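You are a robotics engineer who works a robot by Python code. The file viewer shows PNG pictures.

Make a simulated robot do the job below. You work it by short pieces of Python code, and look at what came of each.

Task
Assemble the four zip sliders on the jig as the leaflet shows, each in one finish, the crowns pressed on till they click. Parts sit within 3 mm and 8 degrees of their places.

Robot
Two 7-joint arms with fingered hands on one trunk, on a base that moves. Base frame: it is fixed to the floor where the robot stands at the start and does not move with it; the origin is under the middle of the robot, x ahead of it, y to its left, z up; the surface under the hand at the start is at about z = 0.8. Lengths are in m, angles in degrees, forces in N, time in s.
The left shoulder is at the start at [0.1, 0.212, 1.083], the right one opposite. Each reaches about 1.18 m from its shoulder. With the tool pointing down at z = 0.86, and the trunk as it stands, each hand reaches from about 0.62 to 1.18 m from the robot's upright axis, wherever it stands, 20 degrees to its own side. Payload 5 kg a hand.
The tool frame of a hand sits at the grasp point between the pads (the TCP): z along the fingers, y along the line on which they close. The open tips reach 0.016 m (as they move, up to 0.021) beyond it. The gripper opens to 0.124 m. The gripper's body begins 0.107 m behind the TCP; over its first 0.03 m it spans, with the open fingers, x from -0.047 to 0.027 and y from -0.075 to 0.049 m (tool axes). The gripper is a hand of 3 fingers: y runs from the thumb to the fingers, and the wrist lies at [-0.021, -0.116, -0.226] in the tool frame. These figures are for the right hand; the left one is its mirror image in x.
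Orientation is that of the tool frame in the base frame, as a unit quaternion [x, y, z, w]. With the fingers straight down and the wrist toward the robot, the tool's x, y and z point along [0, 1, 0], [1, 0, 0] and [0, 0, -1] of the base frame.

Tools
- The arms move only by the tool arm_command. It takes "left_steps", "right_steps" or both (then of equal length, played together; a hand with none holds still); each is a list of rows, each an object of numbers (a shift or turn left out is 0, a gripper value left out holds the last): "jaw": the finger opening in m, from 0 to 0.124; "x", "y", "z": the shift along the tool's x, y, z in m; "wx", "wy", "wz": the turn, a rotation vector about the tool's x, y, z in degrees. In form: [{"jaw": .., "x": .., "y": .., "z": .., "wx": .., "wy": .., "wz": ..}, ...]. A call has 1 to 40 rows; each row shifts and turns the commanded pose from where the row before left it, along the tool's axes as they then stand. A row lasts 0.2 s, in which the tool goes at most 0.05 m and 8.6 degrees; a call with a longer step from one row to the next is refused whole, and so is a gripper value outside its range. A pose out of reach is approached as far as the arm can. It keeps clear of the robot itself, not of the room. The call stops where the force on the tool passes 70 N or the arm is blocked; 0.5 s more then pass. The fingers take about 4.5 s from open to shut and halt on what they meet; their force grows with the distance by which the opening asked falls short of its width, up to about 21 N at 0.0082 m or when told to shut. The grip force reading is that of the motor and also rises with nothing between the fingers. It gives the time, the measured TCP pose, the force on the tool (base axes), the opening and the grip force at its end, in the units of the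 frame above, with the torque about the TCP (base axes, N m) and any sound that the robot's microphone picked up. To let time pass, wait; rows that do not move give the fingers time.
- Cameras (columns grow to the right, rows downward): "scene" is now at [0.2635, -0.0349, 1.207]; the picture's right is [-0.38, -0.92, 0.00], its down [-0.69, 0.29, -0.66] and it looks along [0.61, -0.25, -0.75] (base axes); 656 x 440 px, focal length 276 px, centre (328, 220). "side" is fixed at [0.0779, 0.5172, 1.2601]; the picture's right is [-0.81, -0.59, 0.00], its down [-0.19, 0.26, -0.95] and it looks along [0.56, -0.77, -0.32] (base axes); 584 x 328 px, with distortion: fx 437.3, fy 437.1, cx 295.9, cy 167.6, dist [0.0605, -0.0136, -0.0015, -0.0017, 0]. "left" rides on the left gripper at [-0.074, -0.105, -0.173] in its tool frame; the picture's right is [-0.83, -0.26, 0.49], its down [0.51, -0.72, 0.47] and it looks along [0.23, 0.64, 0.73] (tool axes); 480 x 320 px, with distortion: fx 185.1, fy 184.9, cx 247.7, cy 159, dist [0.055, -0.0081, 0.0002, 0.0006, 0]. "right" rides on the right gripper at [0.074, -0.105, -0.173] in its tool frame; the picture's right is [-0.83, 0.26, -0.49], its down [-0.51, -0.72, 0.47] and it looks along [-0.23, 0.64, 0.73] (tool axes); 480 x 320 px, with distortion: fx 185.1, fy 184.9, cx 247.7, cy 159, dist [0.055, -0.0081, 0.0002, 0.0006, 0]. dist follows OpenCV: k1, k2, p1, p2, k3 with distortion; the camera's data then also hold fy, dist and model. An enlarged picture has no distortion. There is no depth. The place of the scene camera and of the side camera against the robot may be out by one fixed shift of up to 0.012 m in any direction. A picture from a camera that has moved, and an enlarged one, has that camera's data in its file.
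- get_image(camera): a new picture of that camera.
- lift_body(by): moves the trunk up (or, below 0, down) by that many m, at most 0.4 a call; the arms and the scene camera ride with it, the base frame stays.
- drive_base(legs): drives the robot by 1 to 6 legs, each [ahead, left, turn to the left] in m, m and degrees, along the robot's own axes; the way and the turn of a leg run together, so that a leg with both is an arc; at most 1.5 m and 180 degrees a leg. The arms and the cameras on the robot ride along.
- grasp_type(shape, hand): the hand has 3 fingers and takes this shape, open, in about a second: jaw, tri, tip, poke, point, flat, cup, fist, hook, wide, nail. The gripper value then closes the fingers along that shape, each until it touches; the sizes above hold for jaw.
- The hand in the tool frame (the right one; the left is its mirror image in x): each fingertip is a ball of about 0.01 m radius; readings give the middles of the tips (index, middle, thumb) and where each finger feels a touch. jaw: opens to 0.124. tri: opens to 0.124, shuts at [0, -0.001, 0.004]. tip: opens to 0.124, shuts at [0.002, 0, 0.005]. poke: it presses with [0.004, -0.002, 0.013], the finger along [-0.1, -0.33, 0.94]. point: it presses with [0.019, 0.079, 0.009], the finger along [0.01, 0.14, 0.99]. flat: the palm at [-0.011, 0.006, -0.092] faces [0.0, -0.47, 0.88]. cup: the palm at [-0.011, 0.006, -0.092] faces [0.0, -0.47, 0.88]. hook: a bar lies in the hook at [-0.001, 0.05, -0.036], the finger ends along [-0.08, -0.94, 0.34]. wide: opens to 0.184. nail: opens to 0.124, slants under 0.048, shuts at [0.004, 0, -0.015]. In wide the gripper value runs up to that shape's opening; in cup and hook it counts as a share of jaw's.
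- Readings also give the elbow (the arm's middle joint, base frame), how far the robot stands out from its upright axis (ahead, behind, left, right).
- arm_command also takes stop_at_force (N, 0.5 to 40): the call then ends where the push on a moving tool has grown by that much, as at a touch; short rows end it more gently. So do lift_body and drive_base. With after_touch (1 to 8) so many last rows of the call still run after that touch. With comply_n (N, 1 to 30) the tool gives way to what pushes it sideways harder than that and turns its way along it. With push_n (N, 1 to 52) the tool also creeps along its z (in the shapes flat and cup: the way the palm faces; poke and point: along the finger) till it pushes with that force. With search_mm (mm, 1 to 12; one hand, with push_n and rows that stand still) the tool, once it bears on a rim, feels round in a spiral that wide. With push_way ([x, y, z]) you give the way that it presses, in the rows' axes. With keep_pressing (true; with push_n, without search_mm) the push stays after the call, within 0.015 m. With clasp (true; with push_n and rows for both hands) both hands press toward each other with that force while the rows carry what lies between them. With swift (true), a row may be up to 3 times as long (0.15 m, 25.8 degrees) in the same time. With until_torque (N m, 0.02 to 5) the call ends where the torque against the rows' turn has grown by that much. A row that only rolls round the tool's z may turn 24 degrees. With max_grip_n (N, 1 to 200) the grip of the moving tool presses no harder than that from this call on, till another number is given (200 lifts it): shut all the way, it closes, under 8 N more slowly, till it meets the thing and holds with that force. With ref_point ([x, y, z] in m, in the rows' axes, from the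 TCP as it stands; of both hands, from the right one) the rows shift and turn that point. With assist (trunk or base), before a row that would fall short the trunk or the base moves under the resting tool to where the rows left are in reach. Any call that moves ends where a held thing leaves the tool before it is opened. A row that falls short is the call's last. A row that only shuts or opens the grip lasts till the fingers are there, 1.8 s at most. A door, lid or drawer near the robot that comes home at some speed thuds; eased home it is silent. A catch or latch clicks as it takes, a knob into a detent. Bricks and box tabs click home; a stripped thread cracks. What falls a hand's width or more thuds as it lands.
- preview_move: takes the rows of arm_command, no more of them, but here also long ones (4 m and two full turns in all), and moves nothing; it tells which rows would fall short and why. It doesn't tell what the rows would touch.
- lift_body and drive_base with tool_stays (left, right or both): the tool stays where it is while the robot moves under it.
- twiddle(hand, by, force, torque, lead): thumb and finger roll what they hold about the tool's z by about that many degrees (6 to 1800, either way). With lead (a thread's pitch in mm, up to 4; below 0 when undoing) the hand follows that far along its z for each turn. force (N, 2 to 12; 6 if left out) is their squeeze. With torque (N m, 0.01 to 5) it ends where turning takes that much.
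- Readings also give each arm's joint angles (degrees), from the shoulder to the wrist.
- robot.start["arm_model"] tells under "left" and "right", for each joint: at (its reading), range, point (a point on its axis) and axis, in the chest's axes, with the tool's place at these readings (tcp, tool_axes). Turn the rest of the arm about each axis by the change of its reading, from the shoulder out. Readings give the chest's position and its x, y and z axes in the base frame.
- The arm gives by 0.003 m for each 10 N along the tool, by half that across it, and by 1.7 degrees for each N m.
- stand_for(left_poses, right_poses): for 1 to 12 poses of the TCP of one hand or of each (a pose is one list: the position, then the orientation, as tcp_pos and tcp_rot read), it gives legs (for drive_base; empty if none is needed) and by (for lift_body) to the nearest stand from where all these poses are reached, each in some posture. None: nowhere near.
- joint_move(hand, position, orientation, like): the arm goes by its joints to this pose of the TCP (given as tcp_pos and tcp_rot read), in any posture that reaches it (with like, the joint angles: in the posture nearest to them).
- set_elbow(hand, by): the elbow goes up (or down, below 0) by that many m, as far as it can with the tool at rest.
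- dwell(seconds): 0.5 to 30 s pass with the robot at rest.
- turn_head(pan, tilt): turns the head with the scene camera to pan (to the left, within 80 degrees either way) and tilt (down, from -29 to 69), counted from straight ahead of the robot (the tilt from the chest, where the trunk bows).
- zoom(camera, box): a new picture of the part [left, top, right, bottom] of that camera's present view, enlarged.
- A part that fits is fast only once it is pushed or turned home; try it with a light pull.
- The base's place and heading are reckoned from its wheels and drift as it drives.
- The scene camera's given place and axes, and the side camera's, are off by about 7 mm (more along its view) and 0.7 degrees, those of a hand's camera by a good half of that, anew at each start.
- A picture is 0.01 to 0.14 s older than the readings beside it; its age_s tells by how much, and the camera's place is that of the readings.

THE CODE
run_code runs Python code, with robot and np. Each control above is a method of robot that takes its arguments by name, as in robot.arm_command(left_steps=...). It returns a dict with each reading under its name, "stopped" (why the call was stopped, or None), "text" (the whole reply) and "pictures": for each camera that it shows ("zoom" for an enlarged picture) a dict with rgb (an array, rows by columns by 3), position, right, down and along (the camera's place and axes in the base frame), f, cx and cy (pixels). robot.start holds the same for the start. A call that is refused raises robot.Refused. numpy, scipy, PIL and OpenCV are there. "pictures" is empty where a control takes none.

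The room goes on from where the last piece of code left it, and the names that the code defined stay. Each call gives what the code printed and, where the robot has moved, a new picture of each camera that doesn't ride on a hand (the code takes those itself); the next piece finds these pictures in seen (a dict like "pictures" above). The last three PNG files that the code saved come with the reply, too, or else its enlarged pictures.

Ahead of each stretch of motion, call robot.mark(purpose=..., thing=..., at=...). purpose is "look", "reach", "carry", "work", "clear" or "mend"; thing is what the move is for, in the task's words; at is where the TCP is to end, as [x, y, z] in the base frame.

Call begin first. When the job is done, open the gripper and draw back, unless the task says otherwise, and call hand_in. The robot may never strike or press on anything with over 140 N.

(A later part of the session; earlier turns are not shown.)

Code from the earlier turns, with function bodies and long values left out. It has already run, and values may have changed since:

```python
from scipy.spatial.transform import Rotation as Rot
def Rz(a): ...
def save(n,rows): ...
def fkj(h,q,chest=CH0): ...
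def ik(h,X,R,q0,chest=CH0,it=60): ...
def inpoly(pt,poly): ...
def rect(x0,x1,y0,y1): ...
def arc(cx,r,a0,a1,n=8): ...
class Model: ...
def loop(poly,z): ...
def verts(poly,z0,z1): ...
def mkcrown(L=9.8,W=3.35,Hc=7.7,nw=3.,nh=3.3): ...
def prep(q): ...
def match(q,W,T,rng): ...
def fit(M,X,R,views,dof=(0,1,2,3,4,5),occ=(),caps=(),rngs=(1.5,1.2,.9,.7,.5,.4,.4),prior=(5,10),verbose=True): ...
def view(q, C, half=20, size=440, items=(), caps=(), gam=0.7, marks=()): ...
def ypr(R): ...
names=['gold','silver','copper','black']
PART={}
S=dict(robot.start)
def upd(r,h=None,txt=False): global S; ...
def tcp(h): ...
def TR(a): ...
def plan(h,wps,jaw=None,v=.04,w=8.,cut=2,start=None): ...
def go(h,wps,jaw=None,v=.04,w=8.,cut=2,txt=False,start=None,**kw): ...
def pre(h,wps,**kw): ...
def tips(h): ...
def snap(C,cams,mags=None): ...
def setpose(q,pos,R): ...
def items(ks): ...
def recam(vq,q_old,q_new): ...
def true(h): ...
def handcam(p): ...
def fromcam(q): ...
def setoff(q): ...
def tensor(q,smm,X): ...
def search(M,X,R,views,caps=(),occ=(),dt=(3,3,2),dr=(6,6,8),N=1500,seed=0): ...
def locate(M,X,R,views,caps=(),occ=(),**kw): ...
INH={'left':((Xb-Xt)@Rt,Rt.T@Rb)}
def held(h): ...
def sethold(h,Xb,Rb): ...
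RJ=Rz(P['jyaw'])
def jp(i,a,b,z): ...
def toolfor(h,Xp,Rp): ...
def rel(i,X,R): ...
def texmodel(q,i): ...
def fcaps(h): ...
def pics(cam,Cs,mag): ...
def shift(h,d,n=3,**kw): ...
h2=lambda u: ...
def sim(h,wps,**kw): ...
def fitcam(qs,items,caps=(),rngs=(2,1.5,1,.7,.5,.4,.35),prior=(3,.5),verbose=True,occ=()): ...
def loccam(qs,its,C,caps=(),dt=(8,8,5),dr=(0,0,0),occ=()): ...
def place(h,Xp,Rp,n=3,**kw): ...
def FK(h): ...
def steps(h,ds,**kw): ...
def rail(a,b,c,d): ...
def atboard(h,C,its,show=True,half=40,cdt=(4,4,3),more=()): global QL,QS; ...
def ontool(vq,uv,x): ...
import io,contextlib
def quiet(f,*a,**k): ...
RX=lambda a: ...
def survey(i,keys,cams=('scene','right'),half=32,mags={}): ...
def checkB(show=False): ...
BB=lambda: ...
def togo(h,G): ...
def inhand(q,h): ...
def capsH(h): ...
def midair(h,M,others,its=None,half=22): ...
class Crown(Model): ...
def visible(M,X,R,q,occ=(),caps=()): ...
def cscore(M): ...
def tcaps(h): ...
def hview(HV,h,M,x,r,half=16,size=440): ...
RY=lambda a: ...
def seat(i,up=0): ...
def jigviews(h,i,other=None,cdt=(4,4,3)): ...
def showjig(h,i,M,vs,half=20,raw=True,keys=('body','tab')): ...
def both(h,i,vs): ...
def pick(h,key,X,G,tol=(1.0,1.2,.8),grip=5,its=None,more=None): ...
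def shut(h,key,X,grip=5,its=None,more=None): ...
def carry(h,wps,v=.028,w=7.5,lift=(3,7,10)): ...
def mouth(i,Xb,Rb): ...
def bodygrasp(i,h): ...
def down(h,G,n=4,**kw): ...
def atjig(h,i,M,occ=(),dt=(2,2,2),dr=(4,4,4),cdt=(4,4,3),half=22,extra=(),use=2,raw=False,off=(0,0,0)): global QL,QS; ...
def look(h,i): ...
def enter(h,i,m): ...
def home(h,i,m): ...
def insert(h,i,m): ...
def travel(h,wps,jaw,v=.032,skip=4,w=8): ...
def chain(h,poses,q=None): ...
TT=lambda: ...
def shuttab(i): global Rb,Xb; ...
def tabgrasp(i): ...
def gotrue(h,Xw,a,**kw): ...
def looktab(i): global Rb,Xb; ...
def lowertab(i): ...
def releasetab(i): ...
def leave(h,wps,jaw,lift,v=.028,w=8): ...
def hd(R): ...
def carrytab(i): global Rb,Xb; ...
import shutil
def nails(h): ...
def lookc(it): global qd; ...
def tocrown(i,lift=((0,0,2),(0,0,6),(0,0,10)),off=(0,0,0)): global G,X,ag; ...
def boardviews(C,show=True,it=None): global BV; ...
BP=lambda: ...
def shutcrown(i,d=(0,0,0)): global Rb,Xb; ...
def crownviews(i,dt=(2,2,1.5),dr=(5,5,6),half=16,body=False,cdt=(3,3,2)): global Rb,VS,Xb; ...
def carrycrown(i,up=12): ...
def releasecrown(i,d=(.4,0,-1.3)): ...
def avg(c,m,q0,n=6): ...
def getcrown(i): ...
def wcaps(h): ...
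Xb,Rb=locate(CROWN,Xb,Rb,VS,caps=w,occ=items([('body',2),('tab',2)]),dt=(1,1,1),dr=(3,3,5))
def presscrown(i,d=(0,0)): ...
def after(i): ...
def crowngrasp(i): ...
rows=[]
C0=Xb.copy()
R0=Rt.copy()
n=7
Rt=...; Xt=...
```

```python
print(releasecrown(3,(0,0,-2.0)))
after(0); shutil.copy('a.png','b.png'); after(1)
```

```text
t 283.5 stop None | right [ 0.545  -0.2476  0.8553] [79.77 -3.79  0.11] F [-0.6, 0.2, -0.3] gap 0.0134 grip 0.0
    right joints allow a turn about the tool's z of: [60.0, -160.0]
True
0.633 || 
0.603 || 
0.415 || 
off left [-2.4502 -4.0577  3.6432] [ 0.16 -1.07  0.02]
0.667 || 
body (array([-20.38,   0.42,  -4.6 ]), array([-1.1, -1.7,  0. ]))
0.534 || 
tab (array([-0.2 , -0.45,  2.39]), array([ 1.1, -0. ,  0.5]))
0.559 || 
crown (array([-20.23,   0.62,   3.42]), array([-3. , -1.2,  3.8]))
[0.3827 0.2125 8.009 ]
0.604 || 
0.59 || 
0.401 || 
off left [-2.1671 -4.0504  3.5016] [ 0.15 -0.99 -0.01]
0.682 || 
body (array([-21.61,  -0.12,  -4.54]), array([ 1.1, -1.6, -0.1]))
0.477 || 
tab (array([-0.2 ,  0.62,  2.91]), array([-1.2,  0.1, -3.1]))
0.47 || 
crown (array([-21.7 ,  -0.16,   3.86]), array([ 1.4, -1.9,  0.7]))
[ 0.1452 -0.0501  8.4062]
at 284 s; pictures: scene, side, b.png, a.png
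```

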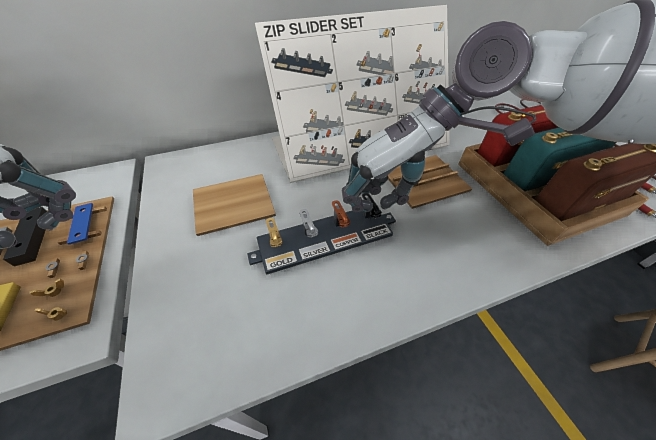

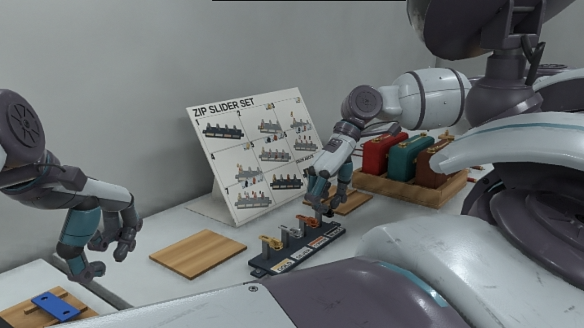

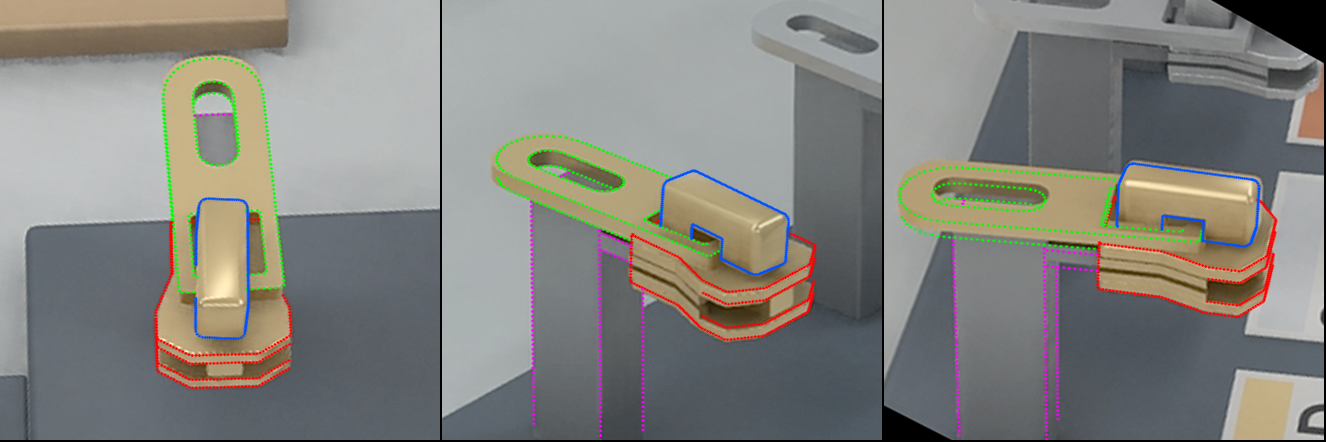

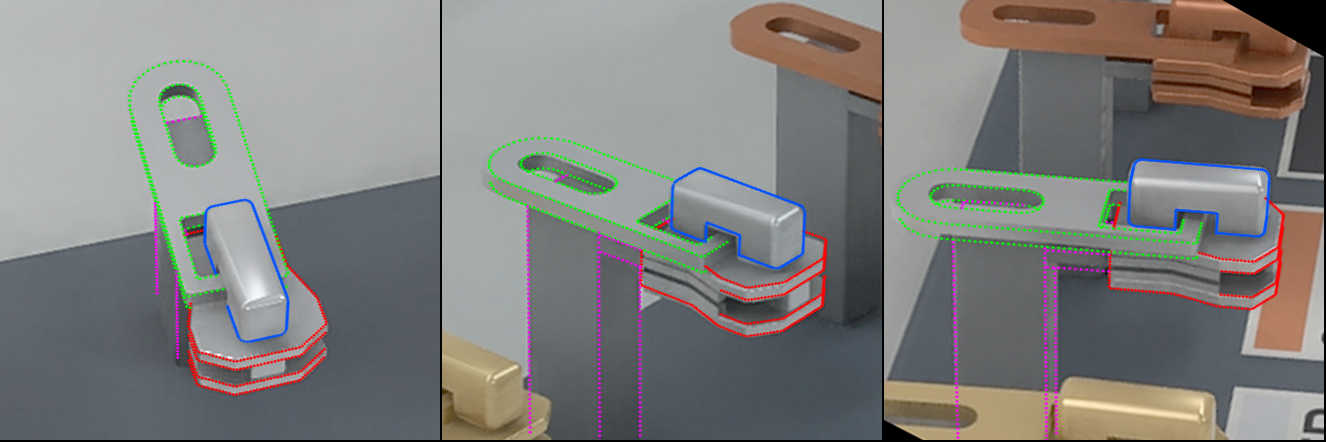

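```python
Xt,Rt=tcp('right'); E=[.52,-.34,.95]
robot.mark(purpose='clear',thing='black crown',at=E)
if leave('right',[(Xt+[0,0,.075],hd(Rt)),(E,[80,0,0])],.08,((0,0,2),(0,0,6),(0,0,10)),v=.026):
    ims=[]
    for i in range(4):
        PART['crown',i]=(jp(i,-20.5,0,3.3),RJ); PART['body',i]=(jp(i,-20.5,0,-5.2),RJ)
        b_=io.StringIO()
        with contextlib.redirect_stdout(b_): survey(i,['body','tab','crown'],('scene','side','left'),mags={'side':8,'left':8})
        c=PART['crown',i]; b=PART['body',i]
        print(names[i],*[(k,*map(list,map(lambda a:map(float,a),rel(i,*PART[k,i])))) for k in ('body','tab','crown')],'crown in body',((c[0]-b[0])@b[1]*1000).round(2),ypr(b[1].T@c[1]),sep='\n   ')
        ims.append([view(q,jp(i,-8,0,3),30,330,gam=.6) for q in survey.vs])
    save('a.png',[[ims[i][k] for i in range(4)] for k in range(3)])
    z1=robot.zoom(camera='scene',box=[235,175,405,288])['pictures']['zoom']['rgb']; z2=robot.zoom(camera='scene',box=[345,115,455,170])['pictures']['zoom']['rgb']; z3=robot.zoom(camera='side',box=[260,150,340,200])['pictures']['zoom']['rgb']
    save('b.png',[[z1,z3]])
```

```text
t 286.3 stop None | right [ 0.5183 -0.3398  0.9478] [80.02 -0.23  0.02] F [0.3, -0.4, -0.6] gap 0.0787 grip 0.1
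    right joints allow a turn about the tool's z of: [70.0, -150.0]
[143.1, 88.1, -94.4, 124.2, 123.3, -72.6, -45.2] [0.1496, -0.6894, 1.0929] [[0.0003, 0.0491, 0.0052], [-0.0138, -0.0039, -0.0576], [0.0008, -0.0512, 0.0038]]
gold
   ('body', [-20.31, 0.32, -4.99], [-1.3, -0.5, -0.8])
   ('tab', [-0.23, -0.43, 2.39], [1.2, 0.0, 0.4])
   ('crown', [-20.3, 0.63, 3.3], [-3.0, -0.5, 3.5])
   crown in body
   [0.08 0.21 8.29]
   [-1.7  0.   4.3]
silver
   ('body', [-21.54, -0.05, -4.56], [1.2, -1.9, 0.9])
   ('tab', [-0.18, 0.62, 2.95], [-1.1, 0.1, -3.8])
   ('crown', [-21.61, -0.15, 3.95], [1.5, -2.7, 1.2])
   crown in body
   [0.2  0.03 8.5 ]
   [ 0.3 -0.9  0.3]
copper
   ('body', [-20.28, 0.73, -4.99], [-1.5, -0.8, 0.6])
   ('tab', [0.95, 0.04, 2.66], [0.2, -0.5, 0.7])
   ('crown', [-20.19, 0.66, 3.24], [0.1, -0.4, 1.0])
   crown in body
   [0.21 0.01 8.23]
   [1.6 0.4 0.5]
black
   ('body', [-19.9, -0.23, -4.96], [0.4, -1.0, -0.6])
   ('tab', [0.78, 0.13, 2.74], [0.8, -0.4, 0.8])
   ('crown', [-19.8, -0.18, 3.21], [1.6, -2.6, 1.8])
   crown in body
   [ 0.23 -0.04  8.16]
   [ 1.2 -1.6  2.4]
at 286 s; pictures: scene, side, a.png, b.png
```

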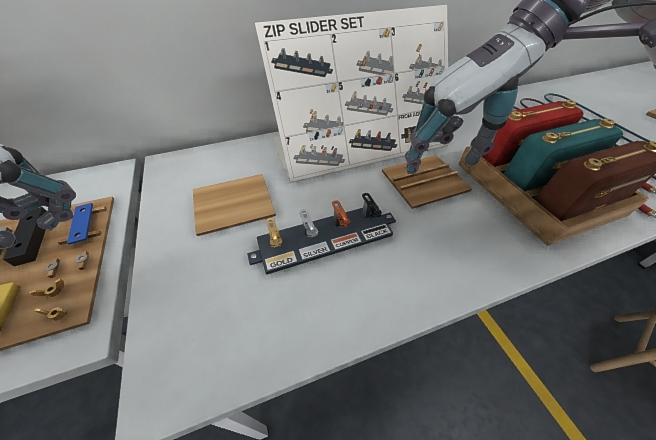

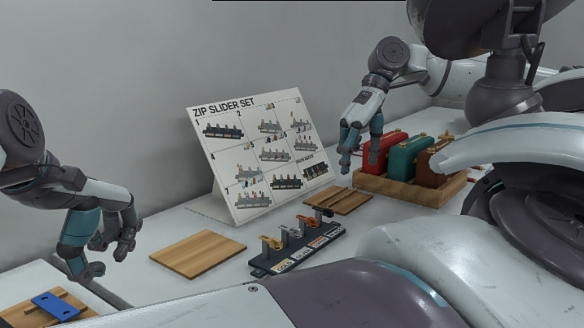

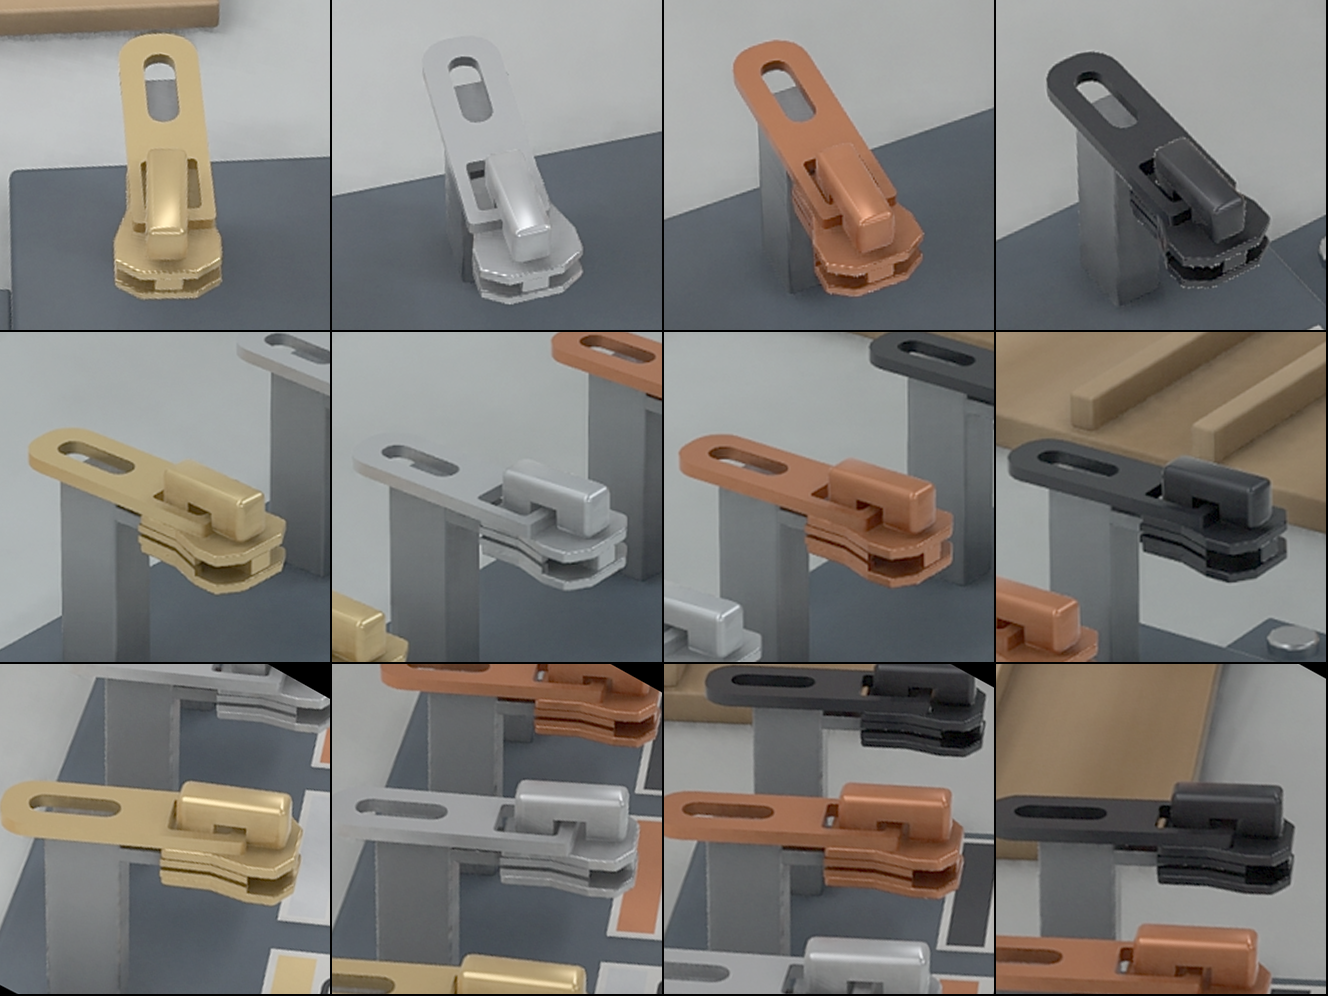

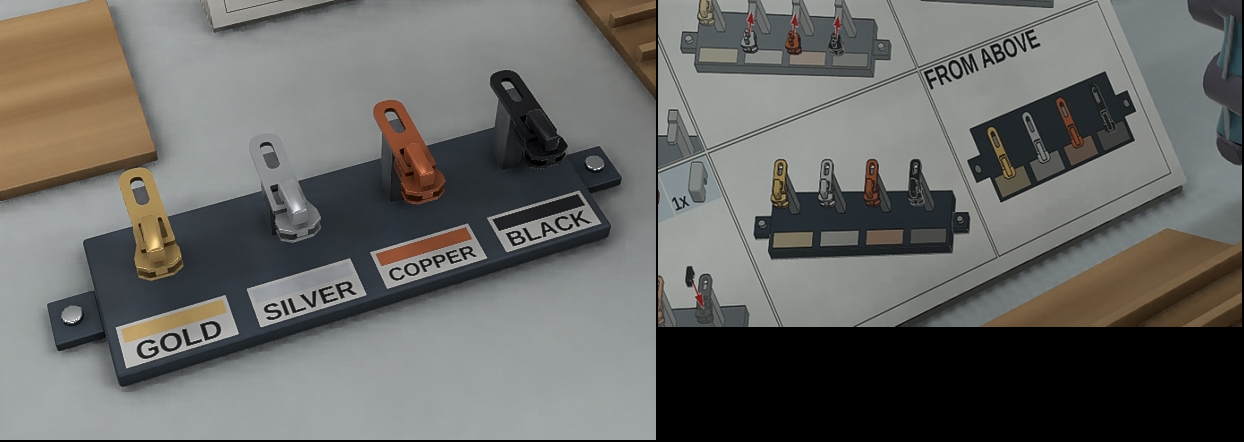

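Request:
hand_in()

```text
Handed in.
```

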